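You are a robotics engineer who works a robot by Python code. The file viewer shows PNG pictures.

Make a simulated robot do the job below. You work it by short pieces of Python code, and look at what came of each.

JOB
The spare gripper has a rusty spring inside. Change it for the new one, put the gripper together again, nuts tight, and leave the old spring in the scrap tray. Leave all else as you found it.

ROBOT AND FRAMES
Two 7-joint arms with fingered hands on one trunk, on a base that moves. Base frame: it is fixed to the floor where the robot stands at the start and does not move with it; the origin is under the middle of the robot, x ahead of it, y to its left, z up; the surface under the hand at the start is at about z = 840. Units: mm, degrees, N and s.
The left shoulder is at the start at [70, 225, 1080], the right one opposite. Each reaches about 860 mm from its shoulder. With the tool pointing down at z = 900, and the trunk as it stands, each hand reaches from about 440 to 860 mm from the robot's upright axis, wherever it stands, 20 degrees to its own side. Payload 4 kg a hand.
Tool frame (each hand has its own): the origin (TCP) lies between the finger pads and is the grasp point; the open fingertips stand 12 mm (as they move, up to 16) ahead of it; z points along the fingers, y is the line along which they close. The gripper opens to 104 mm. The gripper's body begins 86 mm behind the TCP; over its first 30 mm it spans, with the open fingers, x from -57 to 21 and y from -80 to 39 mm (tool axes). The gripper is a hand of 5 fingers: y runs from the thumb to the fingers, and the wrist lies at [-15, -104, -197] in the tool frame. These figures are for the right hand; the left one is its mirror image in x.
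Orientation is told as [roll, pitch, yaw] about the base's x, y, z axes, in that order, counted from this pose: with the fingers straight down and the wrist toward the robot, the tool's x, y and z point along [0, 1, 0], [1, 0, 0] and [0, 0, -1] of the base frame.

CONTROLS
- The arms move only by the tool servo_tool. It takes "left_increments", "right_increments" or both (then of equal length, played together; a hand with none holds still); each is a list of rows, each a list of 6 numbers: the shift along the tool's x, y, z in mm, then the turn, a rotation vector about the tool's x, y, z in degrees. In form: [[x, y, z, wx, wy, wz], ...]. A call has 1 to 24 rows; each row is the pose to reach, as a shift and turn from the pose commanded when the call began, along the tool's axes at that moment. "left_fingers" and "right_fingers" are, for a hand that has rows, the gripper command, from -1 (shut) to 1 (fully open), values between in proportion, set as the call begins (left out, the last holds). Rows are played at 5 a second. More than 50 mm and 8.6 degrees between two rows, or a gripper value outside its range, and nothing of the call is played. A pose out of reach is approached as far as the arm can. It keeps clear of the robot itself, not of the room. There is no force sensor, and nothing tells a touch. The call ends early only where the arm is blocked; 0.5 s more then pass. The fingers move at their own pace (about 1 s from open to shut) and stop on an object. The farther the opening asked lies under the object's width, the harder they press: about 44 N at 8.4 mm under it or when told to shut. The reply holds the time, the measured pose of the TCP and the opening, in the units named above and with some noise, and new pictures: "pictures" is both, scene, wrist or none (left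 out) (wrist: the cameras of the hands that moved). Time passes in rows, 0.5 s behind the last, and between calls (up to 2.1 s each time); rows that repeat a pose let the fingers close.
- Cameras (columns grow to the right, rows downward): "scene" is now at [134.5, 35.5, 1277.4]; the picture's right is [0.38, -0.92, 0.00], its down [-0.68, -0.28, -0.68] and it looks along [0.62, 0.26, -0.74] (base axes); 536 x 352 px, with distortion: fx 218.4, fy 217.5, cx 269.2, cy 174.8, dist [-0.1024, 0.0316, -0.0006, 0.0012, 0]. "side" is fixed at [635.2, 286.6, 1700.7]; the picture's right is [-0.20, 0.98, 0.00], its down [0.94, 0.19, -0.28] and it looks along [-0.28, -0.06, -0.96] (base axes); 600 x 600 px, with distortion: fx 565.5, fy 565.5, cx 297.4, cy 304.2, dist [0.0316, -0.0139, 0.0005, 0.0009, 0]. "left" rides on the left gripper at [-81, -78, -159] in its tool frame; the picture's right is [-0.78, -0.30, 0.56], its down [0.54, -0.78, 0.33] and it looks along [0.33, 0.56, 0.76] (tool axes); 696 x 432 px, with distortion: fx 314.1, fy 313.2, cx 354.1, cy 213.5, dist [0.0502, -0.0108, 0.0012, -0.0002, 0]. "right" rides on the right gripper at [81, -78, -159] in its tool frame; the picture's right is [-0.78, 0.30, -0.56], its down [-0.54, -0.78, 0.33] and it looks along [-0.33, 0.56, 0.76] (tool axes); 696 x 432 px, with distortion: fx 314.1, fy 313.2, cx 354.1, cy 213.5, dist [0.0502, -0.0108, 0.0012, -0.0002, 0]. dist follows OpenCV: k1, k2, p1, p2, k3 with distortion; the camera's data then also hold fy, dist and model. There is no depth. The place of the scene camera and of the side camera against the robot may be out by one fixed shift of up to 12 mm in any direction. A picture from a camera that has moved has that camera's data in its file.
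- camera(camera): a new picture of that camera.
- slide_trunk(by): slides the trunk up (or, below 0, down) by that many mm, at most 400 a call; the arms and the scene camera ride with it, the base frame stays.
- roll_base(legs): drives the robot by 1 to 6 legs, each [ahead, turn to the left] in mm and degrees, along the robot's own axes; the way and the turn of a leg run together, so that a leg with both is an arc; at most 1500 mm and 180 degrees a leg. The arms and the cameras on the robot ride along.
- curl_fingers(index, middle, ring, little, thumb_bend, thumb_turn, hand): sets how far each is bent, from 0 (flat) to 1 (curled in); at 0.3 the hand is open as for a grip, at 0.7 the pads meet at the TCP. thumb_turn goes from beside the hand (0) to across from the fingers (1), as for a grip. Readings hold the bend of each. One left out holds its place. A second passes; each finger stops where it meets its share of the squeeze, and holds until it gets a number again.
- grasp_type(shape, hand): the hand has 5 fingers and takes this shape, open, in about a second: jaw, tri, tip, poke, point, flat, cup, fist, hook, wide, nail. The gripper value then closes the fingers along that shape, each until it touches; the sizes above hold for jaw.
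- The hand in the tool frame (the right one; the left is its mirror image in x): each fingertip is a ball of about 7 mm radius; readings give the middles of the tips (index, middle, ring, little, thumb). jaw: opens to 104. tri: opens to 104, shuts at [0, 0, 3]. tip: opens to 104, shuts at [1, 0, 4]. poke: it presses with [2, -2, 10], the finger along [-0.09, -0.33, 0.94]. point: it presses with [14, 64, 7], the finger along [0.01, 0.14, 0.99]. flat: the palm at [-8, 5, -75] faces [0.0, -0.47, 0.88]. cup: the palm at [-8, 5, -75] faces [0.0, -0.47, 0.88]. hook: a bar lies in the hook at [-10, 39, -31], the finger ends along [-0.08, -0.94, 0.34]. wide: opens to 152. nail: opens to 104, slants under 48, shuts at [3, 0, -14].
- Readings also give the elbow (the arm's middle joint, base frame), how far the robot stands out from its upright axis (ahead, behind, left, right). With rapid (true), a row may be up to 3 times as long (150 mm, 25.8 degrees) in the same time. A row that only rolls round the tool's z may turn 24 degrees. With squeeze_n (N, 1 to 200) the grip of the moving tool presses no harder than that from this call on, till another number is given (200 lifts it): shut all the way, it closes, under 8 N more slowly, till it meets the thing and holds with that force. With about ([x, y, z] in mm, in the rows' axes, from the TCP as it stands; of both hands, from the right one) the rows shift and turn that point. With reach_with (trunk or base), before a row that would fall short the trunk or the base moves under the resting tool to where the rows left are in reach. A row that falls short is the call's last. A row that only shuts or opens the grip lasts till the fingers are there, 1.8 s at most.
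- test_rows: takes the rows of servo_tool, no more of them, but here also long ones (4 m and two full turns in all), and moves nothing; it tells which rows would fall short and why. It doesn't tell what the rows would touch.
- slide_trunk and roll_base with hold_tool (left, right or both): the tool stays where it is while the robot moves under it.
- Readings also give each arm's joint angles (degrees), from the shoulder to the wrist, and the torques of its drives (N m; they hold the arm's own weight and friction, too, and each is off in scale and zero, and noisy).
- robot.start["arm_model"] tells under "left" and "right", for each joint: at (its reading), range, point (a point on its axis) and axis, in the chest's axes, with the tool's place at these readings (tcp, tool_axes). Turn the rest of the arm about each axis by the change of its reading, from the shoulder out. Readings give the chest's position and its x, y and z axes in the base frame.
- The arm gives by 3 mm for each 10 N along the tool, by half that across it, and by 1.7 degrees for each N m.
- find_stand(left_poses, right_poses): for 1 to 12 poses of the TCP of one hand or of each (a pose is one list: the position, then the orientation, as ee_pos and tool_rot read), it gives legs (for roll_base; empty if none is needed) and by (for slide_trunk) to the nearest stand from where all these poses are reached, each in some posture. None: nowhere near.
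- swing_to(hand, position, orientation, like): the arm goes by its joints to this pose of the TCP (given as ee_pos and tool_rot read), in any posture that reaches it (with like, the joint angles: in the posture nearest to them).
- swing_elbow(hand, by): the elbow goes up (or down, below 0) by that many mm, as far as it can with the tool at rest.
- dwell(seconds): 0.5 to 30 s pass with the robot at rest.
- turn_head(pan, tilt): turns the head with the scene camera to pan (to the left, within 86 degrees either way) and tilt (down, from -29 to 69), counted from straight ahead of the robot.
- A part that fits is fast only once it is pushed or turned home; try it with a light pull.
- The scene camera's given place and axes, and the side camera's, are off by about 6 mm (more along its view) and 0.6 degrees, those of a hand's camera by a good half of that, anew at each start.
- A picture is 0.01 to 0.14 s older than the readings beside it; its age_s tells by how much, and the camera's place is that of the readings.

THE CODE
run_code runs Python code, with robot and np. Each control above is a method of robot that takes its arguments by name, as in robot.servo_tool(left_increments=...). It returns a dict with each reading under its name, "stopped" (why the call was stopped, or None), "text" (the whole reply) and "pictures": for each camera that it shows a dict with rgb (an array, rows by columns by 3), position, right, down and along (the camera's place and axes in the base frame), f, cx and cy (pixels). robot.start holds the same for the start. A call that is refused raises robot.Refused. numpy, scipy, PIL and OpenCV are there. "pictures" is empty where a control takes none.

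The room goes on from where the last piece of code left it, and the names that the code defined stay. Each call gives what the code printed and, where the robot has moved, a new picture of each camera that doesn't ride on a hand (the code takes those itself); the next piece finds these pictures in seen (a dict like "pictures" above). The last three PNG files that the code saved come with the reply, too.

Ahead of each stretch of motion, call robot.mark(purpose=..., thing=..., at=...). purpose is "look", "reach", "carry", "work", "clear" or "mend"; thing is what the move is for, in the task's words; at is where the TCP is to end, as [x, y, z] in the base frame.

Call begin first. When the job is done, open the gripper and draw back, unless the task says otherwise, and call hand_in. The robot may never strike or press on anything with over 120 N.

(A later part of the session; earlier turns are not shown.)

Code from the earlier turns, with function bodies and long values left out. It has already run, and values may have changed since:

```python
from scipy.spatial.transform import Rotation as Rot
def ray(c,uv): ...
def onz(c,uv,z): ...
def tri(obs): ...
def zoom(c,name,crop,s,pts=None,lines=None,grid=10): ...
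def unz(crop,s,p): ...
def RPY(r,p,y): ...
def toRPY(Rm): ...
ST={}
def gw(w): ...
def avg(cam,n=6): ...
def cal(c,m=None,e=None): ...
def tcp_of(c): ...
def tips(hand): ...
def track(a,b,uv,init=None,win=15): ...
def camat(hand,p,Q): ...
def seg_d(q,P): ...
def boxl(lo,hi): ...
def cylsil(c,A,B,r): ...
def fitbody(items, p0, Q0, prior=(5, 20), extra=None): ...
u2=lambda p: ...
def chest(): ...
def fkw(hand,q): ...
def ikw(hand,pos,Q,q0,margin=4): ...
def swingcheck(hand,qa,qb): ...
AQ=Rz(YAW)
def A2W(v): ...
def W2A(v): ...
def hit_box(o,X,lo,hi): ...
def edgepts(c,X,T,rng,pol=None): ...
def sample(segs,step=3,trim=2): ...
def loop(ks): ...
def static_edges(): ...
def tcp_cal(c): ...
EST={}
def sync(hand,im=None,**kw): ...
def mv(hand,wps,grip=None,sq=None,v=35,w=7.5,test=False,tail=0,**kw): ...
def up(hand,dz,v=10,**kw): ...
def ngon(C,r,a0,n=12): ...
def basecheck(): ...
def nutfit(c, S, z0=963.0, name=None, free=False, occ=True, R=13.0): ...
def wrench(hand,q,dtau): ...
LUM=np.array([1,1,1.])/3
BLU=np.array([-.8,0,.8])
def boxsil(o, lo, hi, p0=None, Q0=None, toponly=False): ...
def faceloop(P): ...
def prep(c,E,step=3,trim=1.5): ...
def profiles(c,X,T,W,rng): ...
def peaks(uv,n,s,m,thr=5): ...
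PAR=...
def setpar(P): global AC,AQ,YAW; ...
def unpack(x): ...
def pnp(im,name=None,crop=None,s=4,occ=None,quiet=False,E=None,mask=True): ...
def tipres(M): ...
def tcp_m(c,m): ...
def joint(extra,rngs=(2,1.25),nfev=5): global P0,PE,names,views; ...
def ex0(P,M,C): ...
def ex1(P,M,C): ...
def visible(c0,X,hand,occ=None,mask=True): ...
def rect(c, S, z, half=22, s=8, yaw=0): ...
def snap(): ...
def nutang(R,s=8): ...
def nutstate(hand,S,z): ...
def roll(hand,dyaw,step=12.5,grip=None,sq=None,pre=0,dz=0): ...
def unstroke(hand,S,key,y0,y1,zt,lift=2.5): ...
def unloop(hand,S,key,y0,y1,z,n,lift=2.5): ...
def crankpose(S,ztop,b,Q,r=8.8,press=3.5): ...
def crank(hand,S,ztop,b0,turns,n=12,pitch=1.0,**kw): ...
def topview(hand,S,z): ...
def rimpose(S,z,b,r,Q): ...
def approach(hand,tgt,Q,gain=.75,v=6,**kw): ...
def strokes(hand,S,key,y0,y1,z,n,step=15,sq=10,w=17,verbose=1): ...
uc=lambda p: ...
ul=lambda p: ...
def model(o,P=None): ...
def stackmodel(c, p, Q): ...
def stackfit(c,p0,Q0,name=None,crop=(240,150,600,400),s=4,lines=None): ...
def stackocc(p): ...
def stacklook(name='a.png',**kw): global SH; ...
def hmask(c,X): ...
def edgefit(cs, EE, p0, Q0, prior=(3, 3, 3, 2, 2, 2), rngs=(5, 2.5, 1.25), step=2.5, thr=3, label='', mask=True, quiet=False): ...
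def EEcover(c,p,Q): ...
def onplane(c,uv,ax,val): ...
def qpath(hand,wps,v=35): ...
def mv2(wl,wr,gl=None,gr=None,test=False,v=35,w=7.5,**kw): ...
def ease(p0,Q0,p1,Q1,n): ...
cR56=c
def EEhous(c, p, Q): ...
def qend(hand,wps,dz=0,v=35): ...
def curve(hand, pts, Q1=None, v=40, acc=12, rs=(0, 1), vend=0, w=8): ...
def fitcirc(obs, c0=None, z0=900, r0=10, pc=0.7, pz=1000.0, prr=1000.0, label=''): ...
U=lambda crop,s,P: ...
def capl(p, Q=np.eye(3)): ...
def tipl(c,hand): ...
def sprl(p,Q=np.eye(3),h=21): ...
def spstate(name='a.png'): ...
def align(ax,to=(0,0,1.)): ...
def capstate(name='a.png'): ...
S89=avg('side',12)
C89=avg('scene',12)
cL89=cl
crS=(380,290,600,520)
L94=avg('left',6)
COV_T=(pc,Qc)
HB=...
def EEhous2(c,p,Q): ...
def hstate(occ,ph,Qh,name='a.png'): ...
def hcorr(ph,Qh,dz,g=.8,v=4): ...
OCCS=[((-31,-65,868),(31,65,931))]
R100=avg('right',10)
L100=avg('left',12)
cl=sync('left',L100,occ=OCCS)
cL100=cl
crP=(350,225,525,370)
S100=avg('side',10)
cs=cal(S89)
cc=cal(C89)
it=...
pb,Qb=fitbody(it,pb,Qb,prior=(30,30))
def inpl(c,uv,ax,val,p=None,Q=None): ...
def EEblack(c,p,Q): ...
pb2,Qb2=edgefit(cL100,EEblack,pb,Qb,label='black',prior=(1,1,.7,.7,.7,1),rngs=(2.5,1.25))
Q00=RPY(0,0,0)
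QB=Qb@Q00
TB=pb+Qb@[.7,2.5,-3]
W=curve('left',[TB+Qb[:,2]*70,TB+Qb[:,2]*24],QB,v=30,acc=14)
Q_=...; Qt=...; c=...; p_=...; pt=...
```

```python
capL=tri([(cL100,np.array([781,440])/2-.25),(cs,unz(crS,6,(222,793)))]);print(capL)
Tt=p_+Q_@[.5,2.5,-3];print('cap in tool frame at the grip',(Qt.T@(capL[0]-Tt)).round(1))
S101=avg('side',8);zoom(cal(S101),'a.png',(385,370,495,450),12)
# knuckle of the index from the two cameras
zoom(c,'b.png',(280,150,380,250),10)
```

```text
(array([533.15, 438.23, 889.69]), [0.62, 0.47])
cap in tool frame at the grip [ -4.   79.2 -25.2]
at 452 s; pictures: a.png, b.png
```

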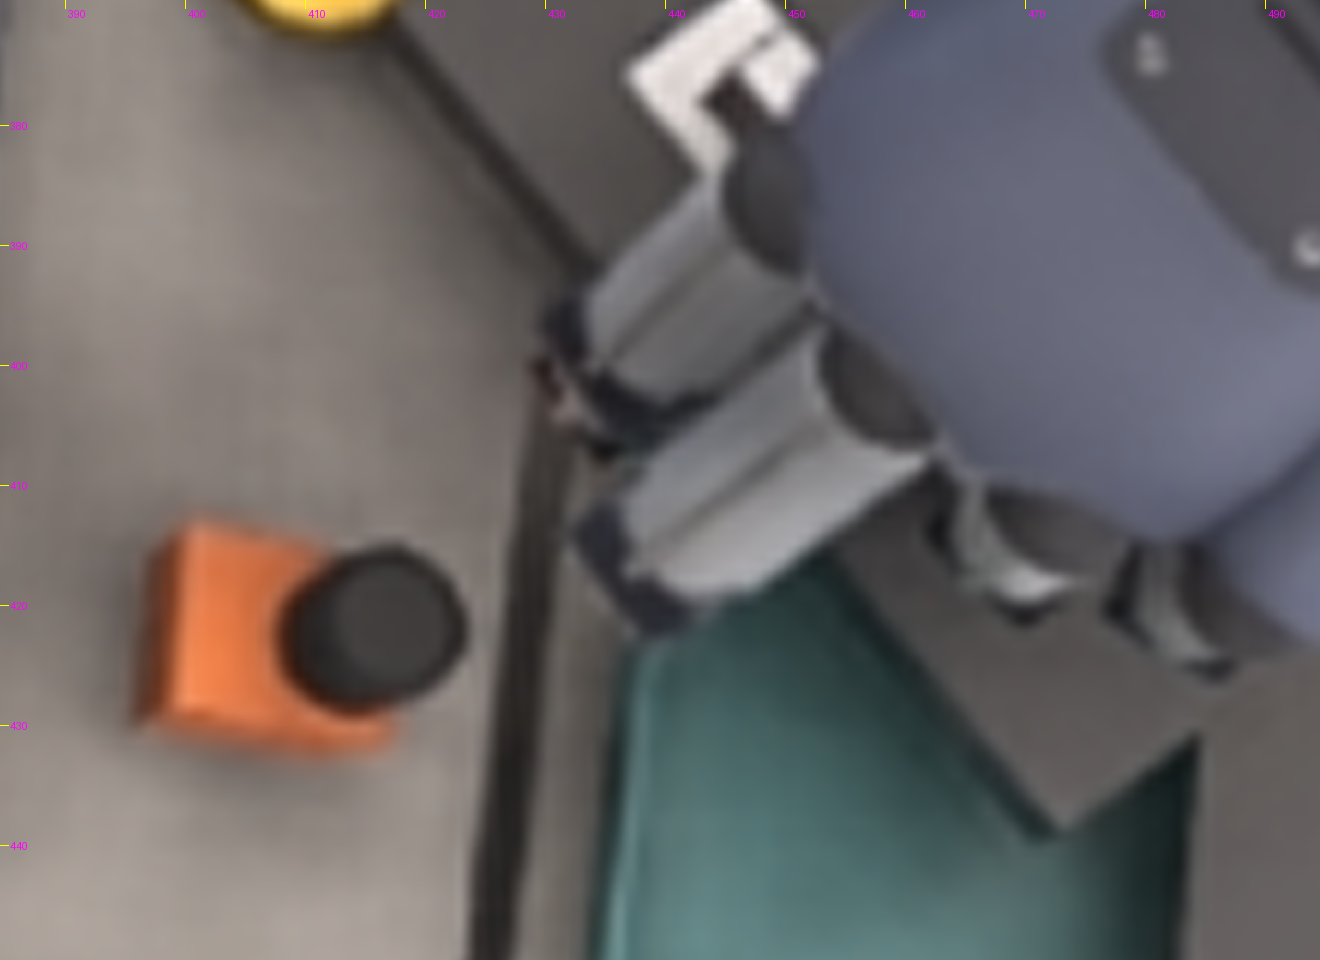

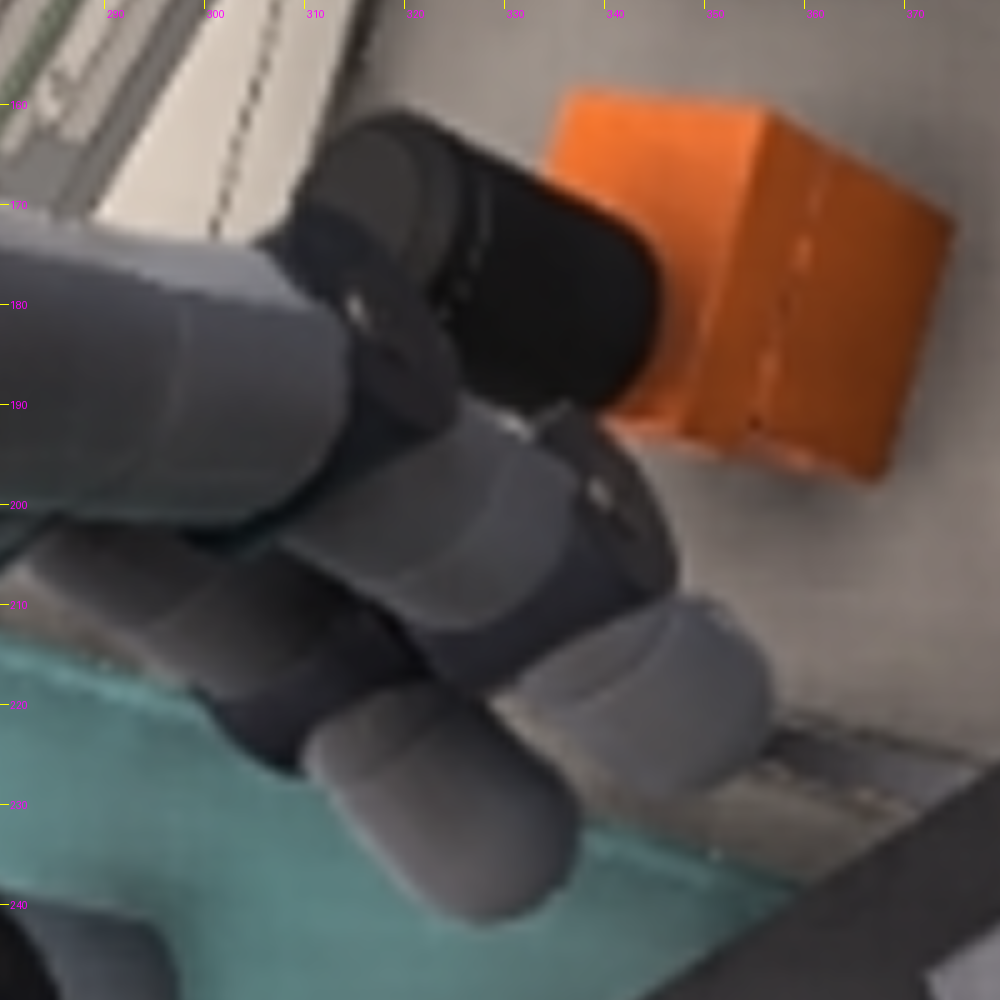

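```python
EST['left']=(pt,Qt);cur=Q_.T@(pt-p_);want=np.array([.3,2.3,-3.]);d=want-cur;d[:2]*=.85
mv('left',[(pt+Q_@(d*[1,1,.3]),QB,7),(pt+Q_@d,QB,5.5)])
L102=avg('left',10);c=cal(L102);pt,Qt=tcp_of(L102);tips('left');EST['left']=(pt,Qt)
p_,Q_=edgefit(c,EEblack,p_,Q_,label='black',prior=(3,3,1.5,.5,.5,1));print('tcp in plate',Q_.T@(pt-p_),toRPY(Qt))
zoom(c,'a.png',(270,150,540,400),5,lines=[np.array(e[:2]) for e in EEblack(c,p_,Q_)])
```

```text
left est [478.19 498.61 871.35] [  4.72   4.84 -43.14] meas-est [ 0.23 -1.41 -0.  ] [-0.14 -0.05 -0.19] w 67.6 t 453.4
tips [[-9.0, 40.3, 3.7], [9.1, 40.3, 4.0], [24.6, -7.6, -55.2], [35.7, -8.0, -61.7], [-0.3, -41.1, 3.4]] w 67.6 tq [17.19, 1.89, 8.33, 2.81, 0.38, 0.72, 0.14]
black p [475.41 497.34 874.46] asm [-24.51 186.85 874.46] rot [  4.89   5.17 -45.2 ] n 52 res 0.08 sd [0.36 0.17 0.7  0.41 0.47 0.27]
tcp in plate [ 2.47  1.4  -3.47] [  4.57   4.8  -43.33]
at 453 s; pictures: scene, side, a.png
```

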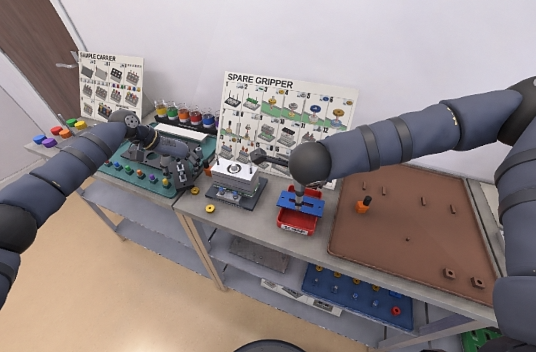

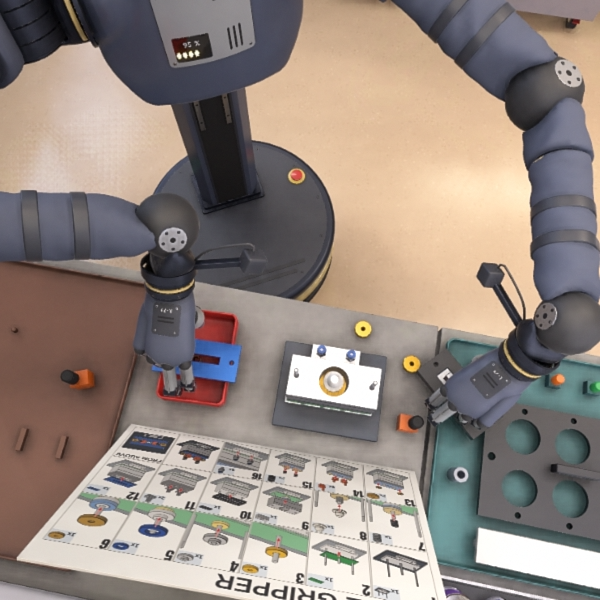

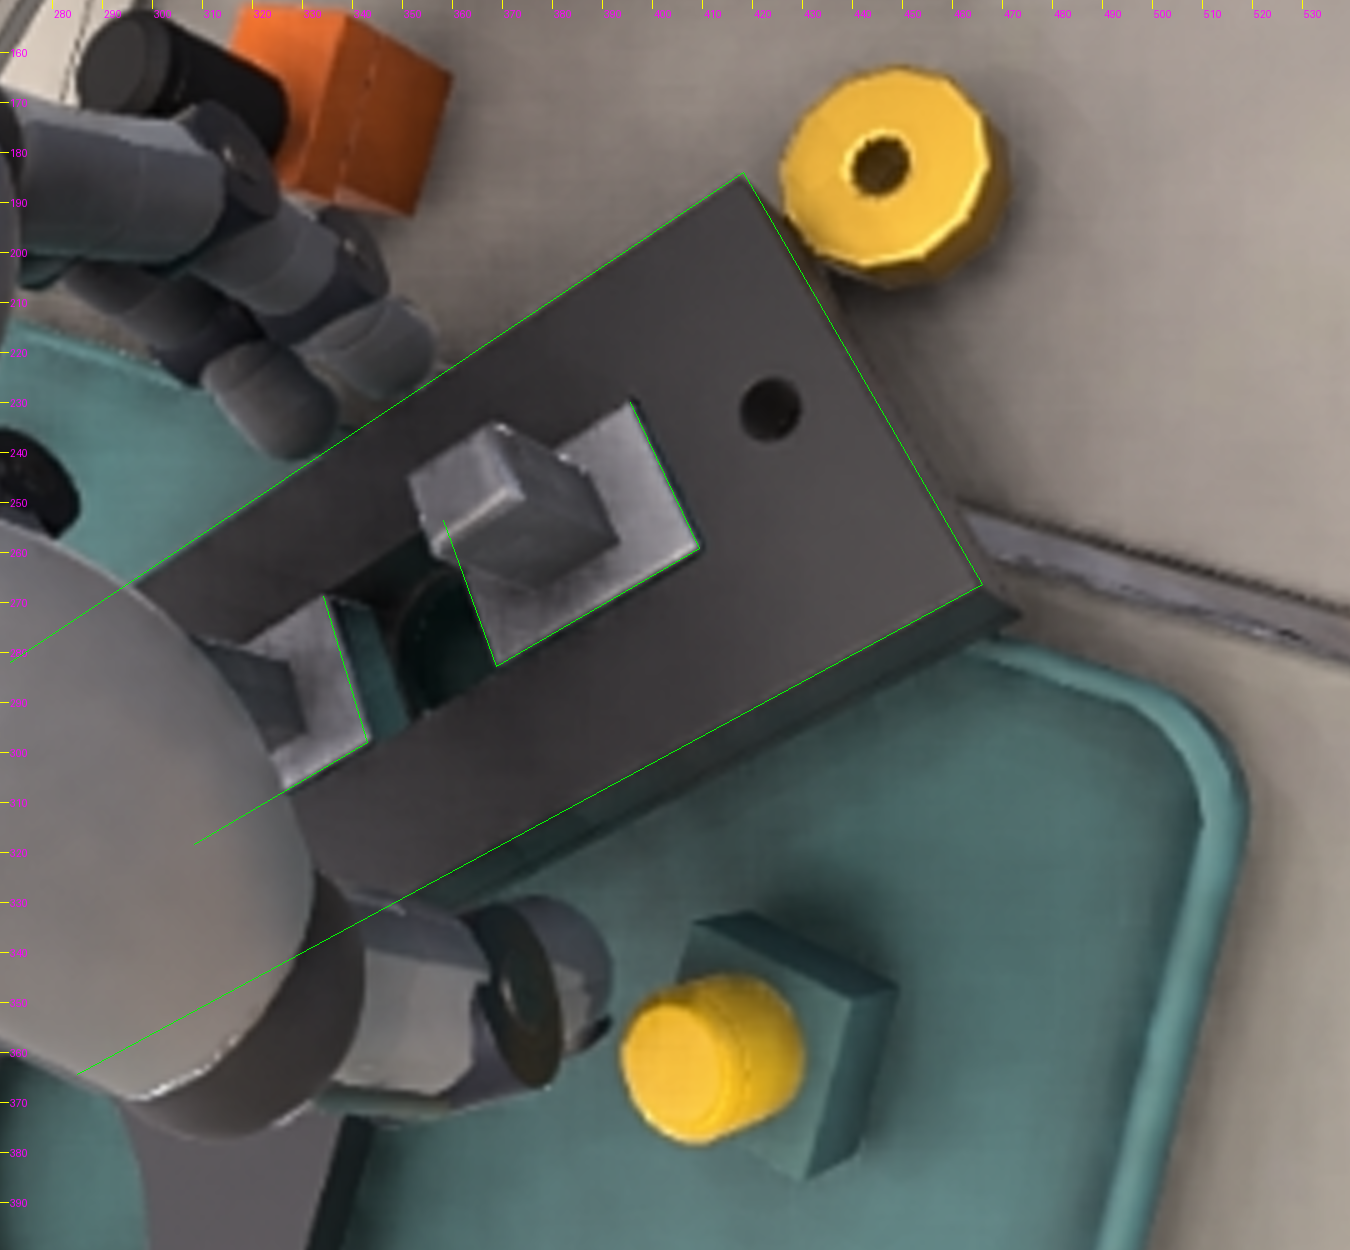

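```python
p,Q=EST['left']
mv('left',[(p+Q_@[-1.4,-.3,-.7],Q,2)],grip=gw(44),sq=14,tail=4);tips('left')
p,Q=EST['left']
mv('left',[(p+Q_@[0,0,4],Q,4),(p+Q_@[0,0,16],Q,6)])
L103=avg('left',10);c=cal(L103);pt,Qt=tcp_of(L103);tips('left');EST['left']=(pt,Qt)
pk,Qk=edgefit(c,EEblack,pt+Q_@[-.5,-1,3.5],Q_,label='black',prior=(3,3,2,2,2,2));print('tcp in plate',Qk.T@(pt-pk),toRPY(Qt),Rot.from_matrix(Qk).as_euler('xyz',degrees=True));BLKin=(Qt.T@(pk-pt),Qt.T@Qk)
zoom(c,'a.png',(270,150,540,400),5,lines=[np.array(e[:2]) for e in EEblack(c,pk,Qk)])
```

```text
left est [476.92 497.93 870.32] [  4.57   4.8  -43.33] meas-est [ 2.23 -0.61  0.52] [ 0.02 -0.11  0.05] w 49.1 t 454.8
tips [[-7.6, 30.6, 3.7], [7.8, 30.6, 3.8], [24.0, -7.0, -60.8], [36.0, -7.8, -67.3], [0.2, -35.3, 4.1]] w 49.1 tq [17.05, 2.29, 8.06, 2.83, 0.37, 0.56, 0.22]
left est [477.03 495.95 886.19] [  4.57   4.8  -43.33] meas-est [1.55 0.54 0.09] [-0.05 -0.01  0.04] w 49.2 t 455.8
tips [[-7.6, 30.6, 3.7], [7.8, 30.6, 3.8], [25.1, -5.1, -64.6], [37.1, -6.1, -70.7], [0.2, -35.3, 4.1]] w 49.2 tq [19.51, 2.2, 8.88, 3.07, 0.69, 0.66, 0.22]
black p [474.54 496.91 891.61] asm [-25.39 186.45 891.61] rot [  5.32   6.11 -44.96] n 61 res 0.08 sd [0.44 0.15 0.93 0.61 0.94 0.25]
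tcp in plate [ 3.84  2.18 -4.9 ] [  4.53   4.78 -43.29] [  5.32   6.11 -42.93]
at 456 s; pictures: scene, side, a.png
```

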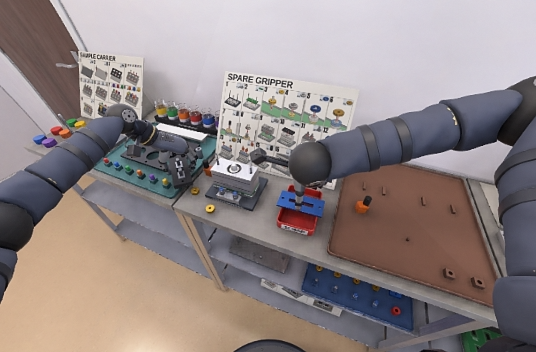

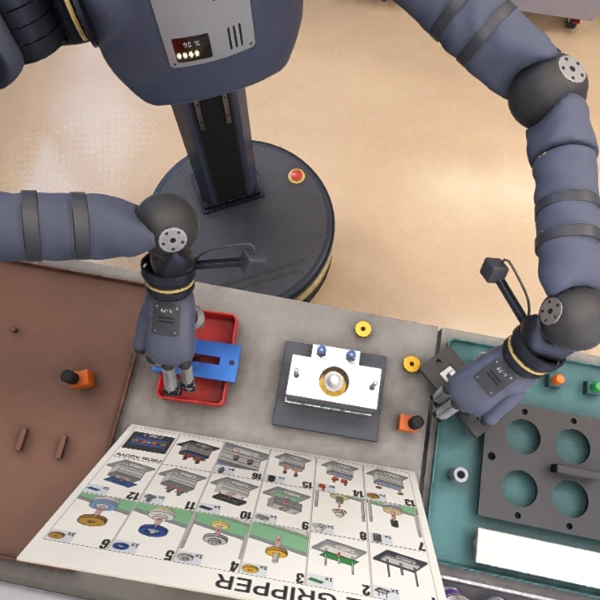

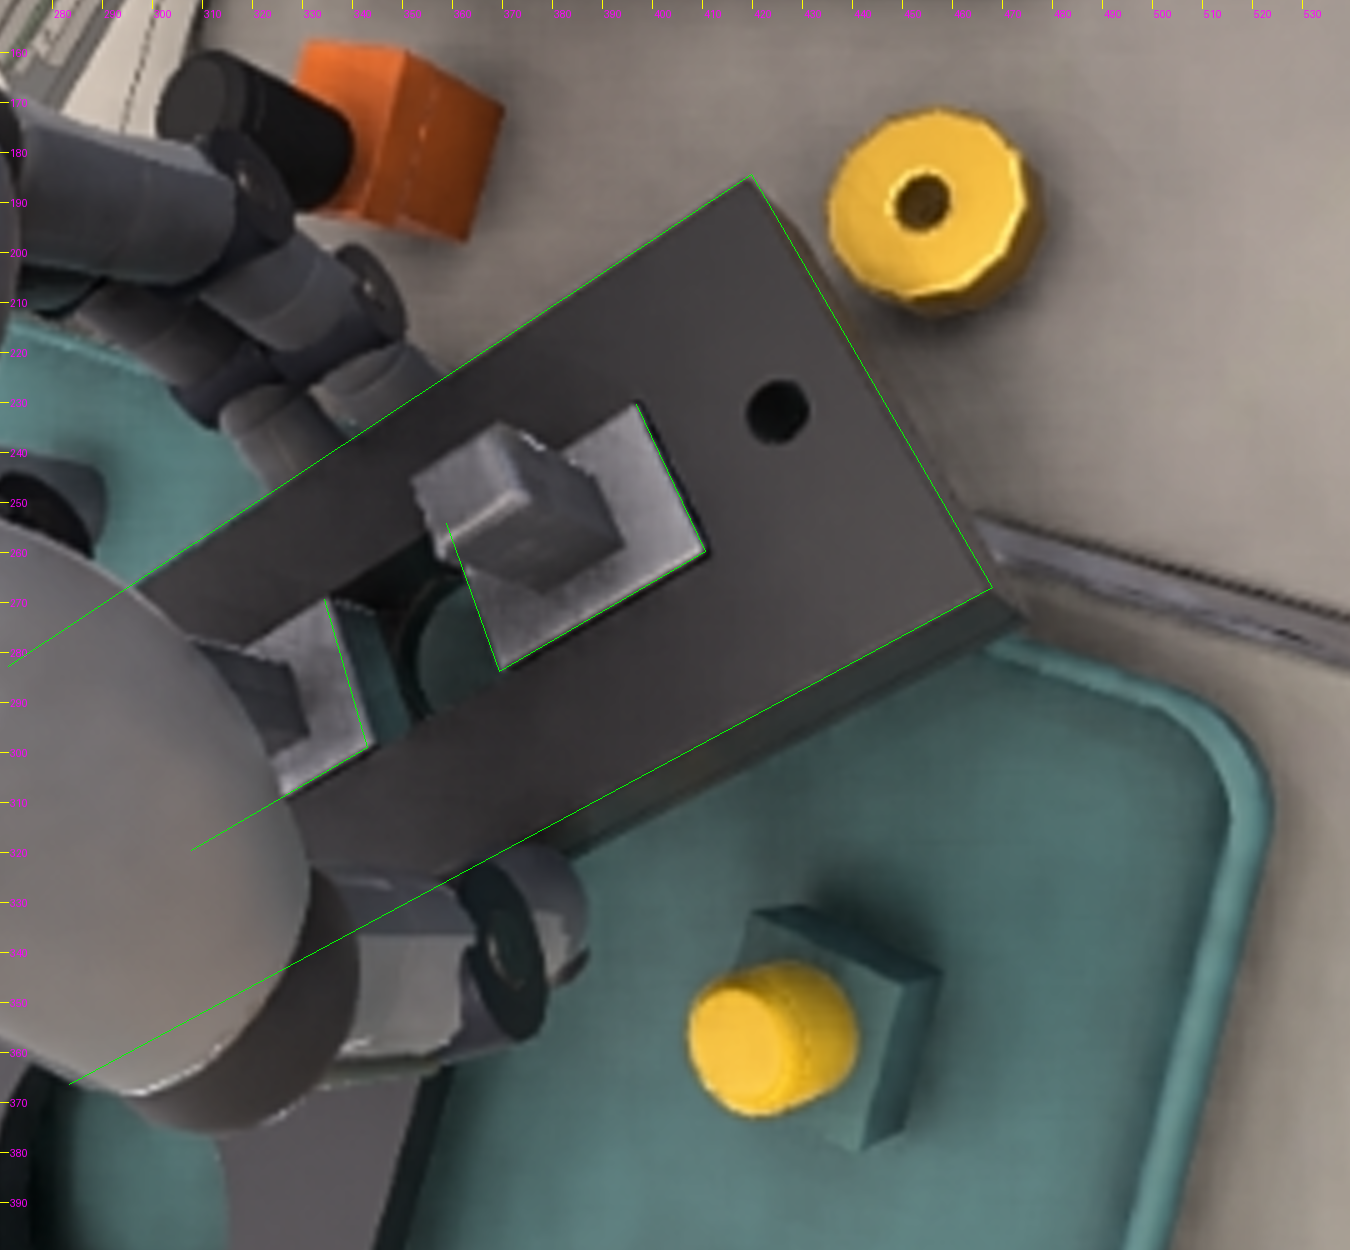

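```python
R104=avg('right',10);c=cal(R104);ptr,Qtr=tcp_of(R104);EST['right']=(ptr,Qtr)
def EEcover8(c,p,Q): return [(*e,BLU) for e in boxsil(c['position'],(-27.9,-62,-.95),(27.9,62,0),p,Q)]
S104=avg('side',8);cs=cal(S104)
pcv,Qcv=edgefit([c,cal(L94)],EEcover8,COV_T[0],COV_T[1],label='cover',prior=(3,3,2,.3,.3,3));ycv=Rot.from_matrix(Qcv).as_euler('xyz',degrees=True)[2]
edgefit([c],EEcover8,pcv,Qcv,label='cover R only',prior=(3,3,.3,.3,.3,3))
zoom(c,'a.png',(180,140,460,400),4,lines=[pcv+L@Qcv.T for L in boxl((-28,-62,-8),(28,62,0))])
WR=curve('right',[pcv+[0,0,8]],RPY(0,0,ycv),v=8,acc=4)
QK=AQ@BLKin[1].T;QK=RPY(0,0,toRPY(QK)[2]);PK=A2W((0,0,997))-QK@np.array([-2,-2.6,-4]);print(PK,toRPY(QK))
WL=curve('left',[(477,493,935),(483,460,990),(500,370,1008),PK+[0,10,7],PK],QK,v=26,acc=8,rs=(.12,.85))
print(len(WL),len(WR),qend('left',WL),[w[0].round().tolist() for w in WL]);mv2(WL,WR,test=True)
```

```text
cover p [503.23 108.11 873.29] asm [ -10.48 -203.13  873.29] rot [-0.08 -0.6   1.34] n 121 res 0.41 sd [0.14 0.1  0.42 0.27 0.27 0.14]
cover R only p [502.45 108.28 873.56] asm [ -11.25 -202.93  873.56] rot [ 0.12 -0.91  0.62] n 68 res 0.16 sd [0.16 0.1  0.28 0.28 0.27 0.21]
[509.05 313.56 993.  ] [0.  0.  1.8]
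14 6 (array([ 85.,  26., -75.,  93.,  63., -74.,  39.]), array([0.])) [[478.0, 496.0, 894.0], [477.0, 496.0, 909.0], [477.0, 493.0, 932.0], [478.0, 487.0, 955.0], [480.0, 475.0, 976.0], [484.0, 457.0, 992.0], [488.0, 434.0, 999.0], [492.0, 410.0, 1004.0], [497.0, 386.0, 1007.0], [502.0, 362.0, 1008.0], [507.0, 342.0, 1005.0], [509.0, 327.0, 1001.0], [509.0, 318.0, 996.0], [509.0, 314.0, 993.0]]
14 every row is in reach
left fingertips at the last pose, as now bent (base frame): [[540.0, 305.0, 989.0], [540.0, 321.0, 989.0], [503.0, 337.0, 1058.0], [502.0, 349.0, 1063.0], [474.0, 311.0, 990.0]]
right fingertips at the last pose, as now bent (base frame): [[548.0, 120.0, 877.0], [549.0, 103.0, 877.0], [498.0, 84.0, 936.0], [498.0, 73.0, 943.0], [458.0, 106.0, 878.0]]
at 456 s; pictures: scene, side, a.png
```

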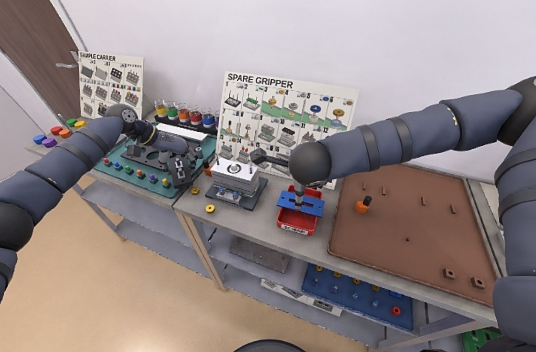

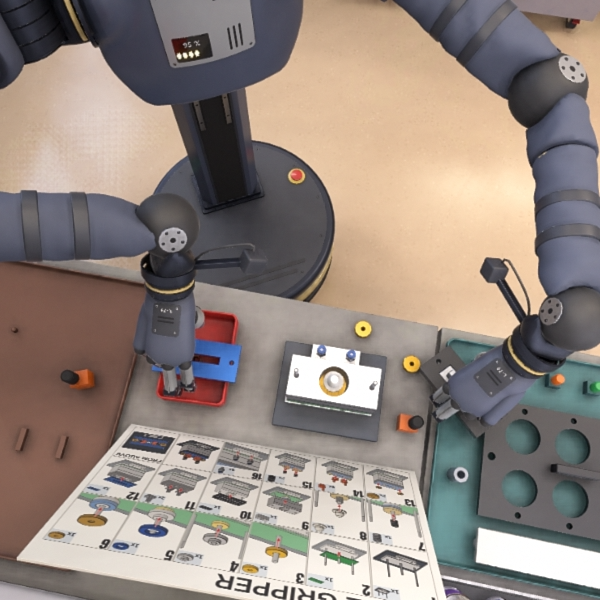

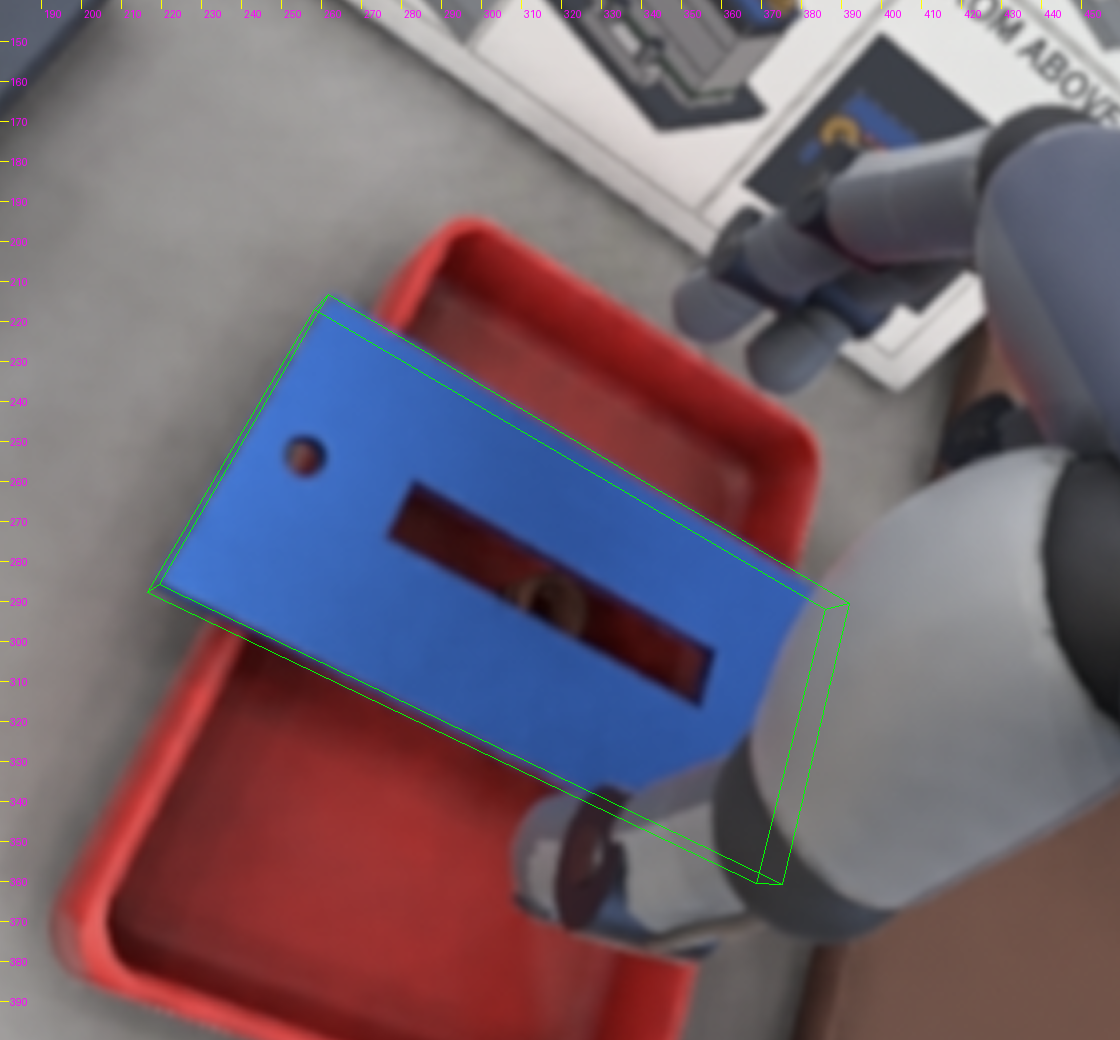

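```python
robot.mark(purpose='carry',thing='black plate with the two slides',at=[509,313.5,941])
mv2(WL,WR,gr=gw(70),w=8.5)
OCCK=OCCS+[((-31,-65,975),(31,65,1000))]
L105=avg('left',10);c=sync('left',L105,occ=OCCK);pt,Qt=EST['left'];tips('left');cL105=c
pk,Qk=edgefit(c,EEblack,pt+Qt@BLKin[0],Qt@BLKin[1],label='black',prior=(3,3,2,2,2,2));print('tcp in plate',Qk.T@(pt-pk))
zoom(c,'a.png',(270,150,540,400),5,lines=[np.array(e[:2]) for e in EEblack(c,pk,Qk)])
S105=avg('side',12);cs=cal(S105);KB=boxl((-28,-62,-15),(28,62,0));zoom(cs,'b.png',(265,325,400,440),9,lines=[pk+L@Qk.T for L in KB[:2]]+[A2W((0,0,930.2))+HB[1]@AQ.T])
C105=avg('scene',10);zoom(cal(C105),'c.png',(195,125,275,215),12,lines=[pk+L@Qk.T for L in KB[:2]]+[A2W((0,0,930.2))+HB[1]@AQ.T])
```

```text
left est [509.05 313.56 993.  ] [0.  0.  1.8] meas-est [-0.27 -1.92  1.13] [ 0.19  0.15 -0.1 ] w 48.2 t 459.0
right est [503.23 108.11 881.29] [0.   0.   3.37] meas-est [-0.35  1.69 -0.3 ] [-0.04 -0.04  0.33] w 71.7 t 459.0
pnp left n 81 / 81 med|res| 0.09 d [-0.51 -0.12  0.27  0.01  0.01  0.01]
  sync left [508.59 311.61 994.13] [0.2  0.16 1.72] asm [  2.08   0.05 994.13]
tips [[-8.6, 30.9, 4.1], [9.5, 31.0, 4.0], [25.1, -5.1, -64.6], [37.1, -6.1, -70.7], [-0.1, -33.9, 2.9]] w 48.2 tq [17.3, 0.41, 9.67, 1.47, -0.68, 1.04, 0.25]
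black p [505.39 307.48 998.82] asm [ -1.27  -3.96 998.82] rot [1.   2.01 0.34] n 57 res 0.08 sd [0.72 0.24 1.51 0.84 1.04 0.29]
tcp in plate [ 3.53  3.91 -4.64]
at 459 s; pictures: scene, side, a.png, b.png, c.png
```

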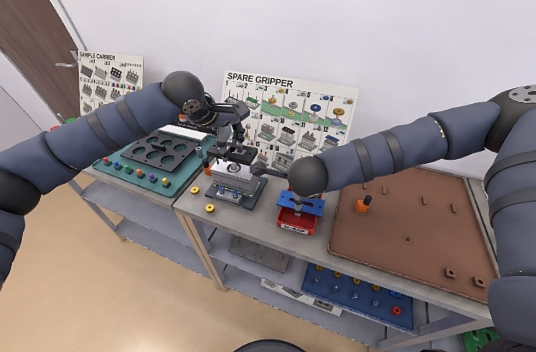

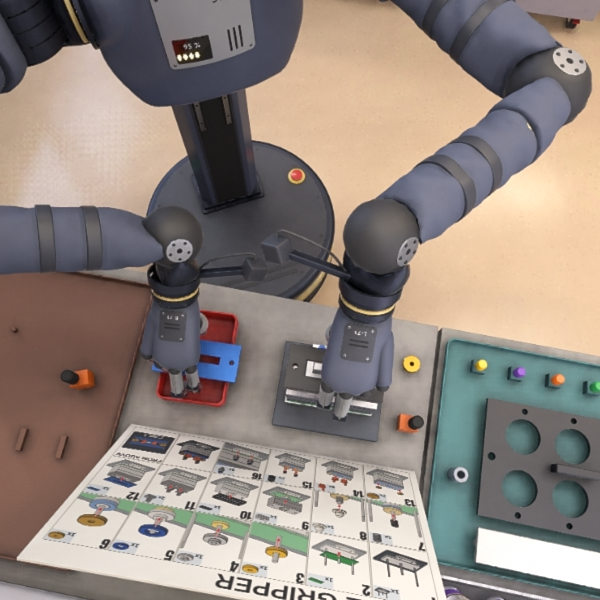

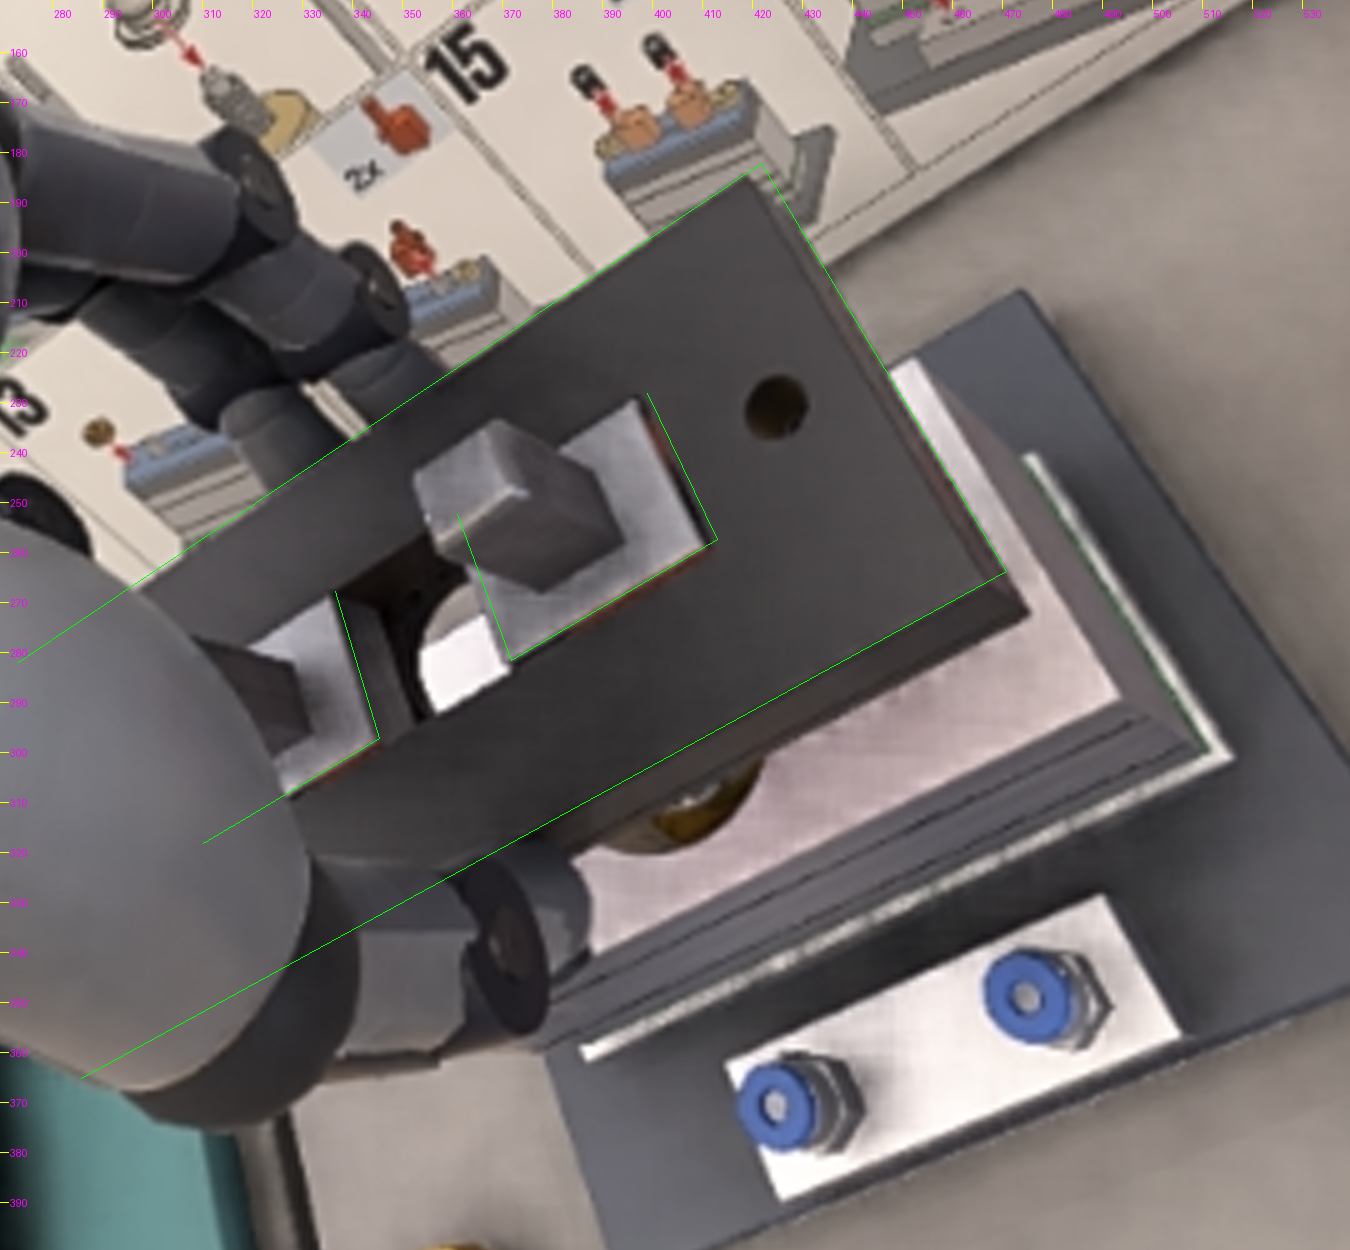

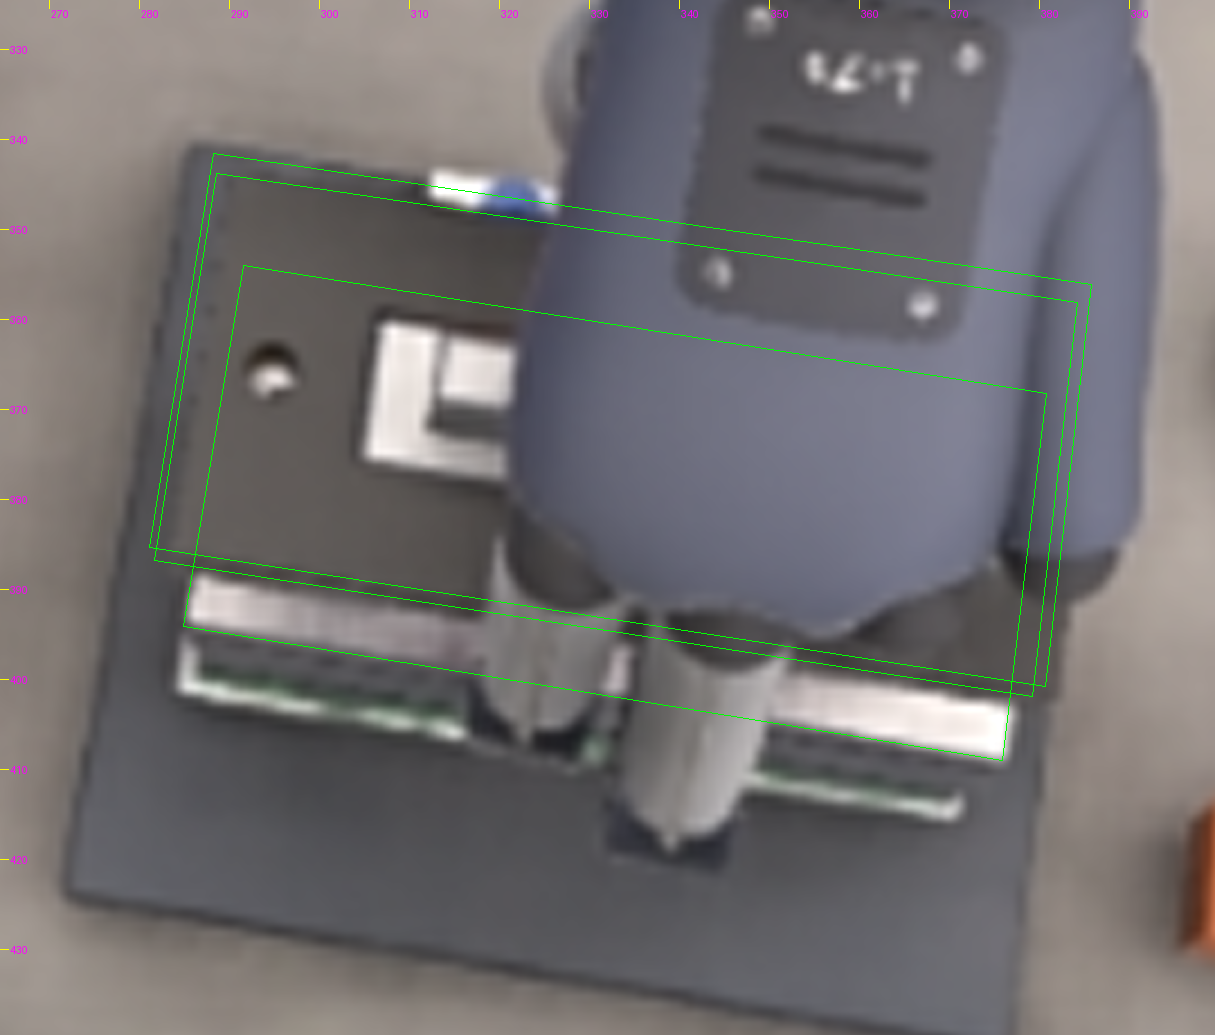

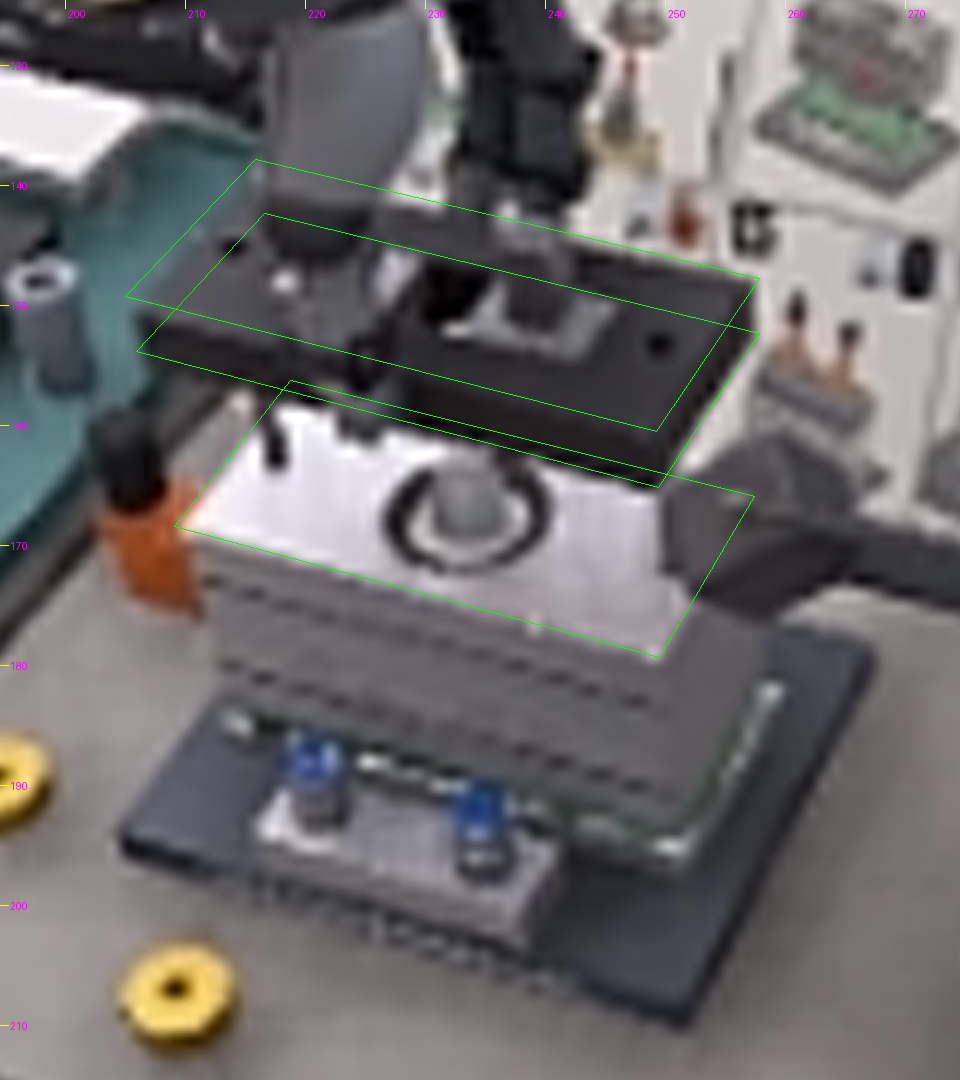

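```python
import inspect
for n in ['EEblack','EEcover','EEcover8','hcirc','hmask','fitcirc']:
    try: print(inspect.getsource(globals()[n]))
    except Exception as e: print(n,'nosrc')
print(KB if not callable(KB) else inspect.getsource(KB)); print(OCCK, OCCS); print(PAR)
L106=avg('left',8);S106=avg('side',8);C106=avg('scene',8);R106=avg('right',8)
cL106=pnp(L106,occ=OCCK)
print(tcp_cal(cL106)[0],toRPY(tcp_cal(cL106)[1]),ST['left_grip_width'])
zoom(cL106,'a.png',(0,0,696,432),2,grid=50);zoom(cal(S106),'b.png',(200,200,450,500),4);zoom(cal(C106),'c.png',(150,50,400,280),5)
```

```text
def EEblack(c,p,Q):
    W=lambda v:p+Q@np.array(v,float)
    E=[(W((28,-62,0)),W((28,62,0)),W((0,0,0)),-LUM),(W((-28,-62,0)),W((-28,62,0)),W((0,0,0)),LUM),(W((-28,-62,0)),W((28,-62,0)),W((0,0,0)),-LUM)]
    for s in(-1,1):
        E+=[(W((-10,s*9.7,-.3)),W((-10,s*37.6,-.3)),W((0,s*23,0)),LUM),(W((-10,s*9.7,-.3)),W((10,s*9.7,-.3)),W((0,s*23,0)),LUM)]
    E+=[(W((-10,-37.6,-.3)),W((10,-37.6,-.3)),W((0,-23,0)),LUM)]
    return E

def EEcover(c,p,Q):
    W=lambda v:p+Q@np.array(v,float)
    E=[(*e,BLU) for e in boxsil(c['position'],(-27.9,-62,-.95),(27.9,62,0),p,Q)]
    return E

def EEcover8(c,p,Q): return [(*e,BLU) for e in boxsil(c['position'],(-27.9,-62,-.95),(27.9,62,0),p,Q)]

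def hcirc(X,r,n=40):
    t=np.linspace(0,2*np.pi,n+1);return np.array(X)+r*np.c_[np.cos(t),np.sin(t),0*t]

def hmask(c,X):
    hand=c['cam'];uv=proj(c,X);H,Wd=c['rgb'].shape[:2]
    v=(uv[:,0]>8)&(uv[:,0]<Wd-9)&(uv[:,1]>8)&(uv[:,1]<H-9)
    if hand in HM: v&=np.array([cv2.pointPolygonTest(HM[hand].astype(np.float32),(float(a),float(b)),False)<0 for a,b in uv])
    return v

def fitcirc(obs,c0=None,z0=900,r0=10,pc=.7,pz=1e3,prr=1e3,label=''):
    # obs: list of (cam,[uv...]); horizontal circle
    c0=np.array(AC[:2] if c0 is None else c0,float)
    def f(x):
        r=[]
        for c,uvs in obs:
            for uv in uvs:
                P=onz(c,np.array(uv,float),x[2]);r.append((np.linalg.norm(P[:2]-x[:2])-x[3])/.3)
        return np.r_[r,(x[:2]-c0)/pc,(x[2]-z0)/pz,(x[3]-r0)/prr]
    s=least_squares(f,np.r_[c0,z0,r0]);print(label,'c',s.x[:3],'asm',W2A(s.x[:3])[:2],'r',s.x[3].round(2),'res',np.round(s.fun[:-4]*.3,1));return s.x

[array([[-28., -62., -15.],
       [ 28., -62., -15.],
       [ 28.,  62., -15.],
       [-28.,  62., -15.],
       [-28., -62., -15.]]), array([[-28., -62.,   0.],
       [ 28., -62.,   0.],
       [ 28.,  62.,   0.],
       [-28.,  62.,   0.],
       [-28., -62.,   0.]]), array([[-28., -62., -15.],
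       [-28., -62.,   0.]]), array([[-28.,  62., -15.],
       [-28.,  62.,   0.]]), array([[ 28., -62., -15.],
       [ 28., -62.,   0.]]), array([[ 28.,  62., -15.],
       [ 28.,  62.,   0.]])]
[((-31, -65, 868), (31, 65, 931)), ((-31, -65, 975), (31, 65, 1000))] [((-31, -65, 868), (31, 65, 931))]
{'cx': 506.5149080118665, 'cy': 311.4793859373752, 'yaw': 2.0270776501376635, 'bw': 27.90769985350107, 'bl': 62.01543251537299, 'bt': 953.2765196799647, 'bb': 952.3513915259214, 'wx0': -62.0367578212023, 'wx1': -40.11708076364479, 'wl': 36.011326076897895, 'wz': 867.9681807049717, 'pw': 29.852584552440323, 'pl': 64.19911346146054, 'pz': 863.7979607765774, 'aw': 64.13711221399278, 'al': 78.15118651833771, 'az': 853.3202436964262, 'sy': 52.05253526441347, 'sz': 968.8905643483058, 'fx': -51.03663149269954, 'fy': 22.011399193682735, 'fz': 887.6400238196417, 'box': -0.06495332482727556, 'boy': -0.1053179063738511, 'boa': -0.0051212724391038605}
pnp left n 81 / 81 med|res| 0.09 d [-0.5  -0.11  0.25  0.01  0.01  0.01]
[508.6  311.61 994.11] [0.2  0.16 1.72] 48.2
at 459 s; pictures: a.png, b.png, c.png
```

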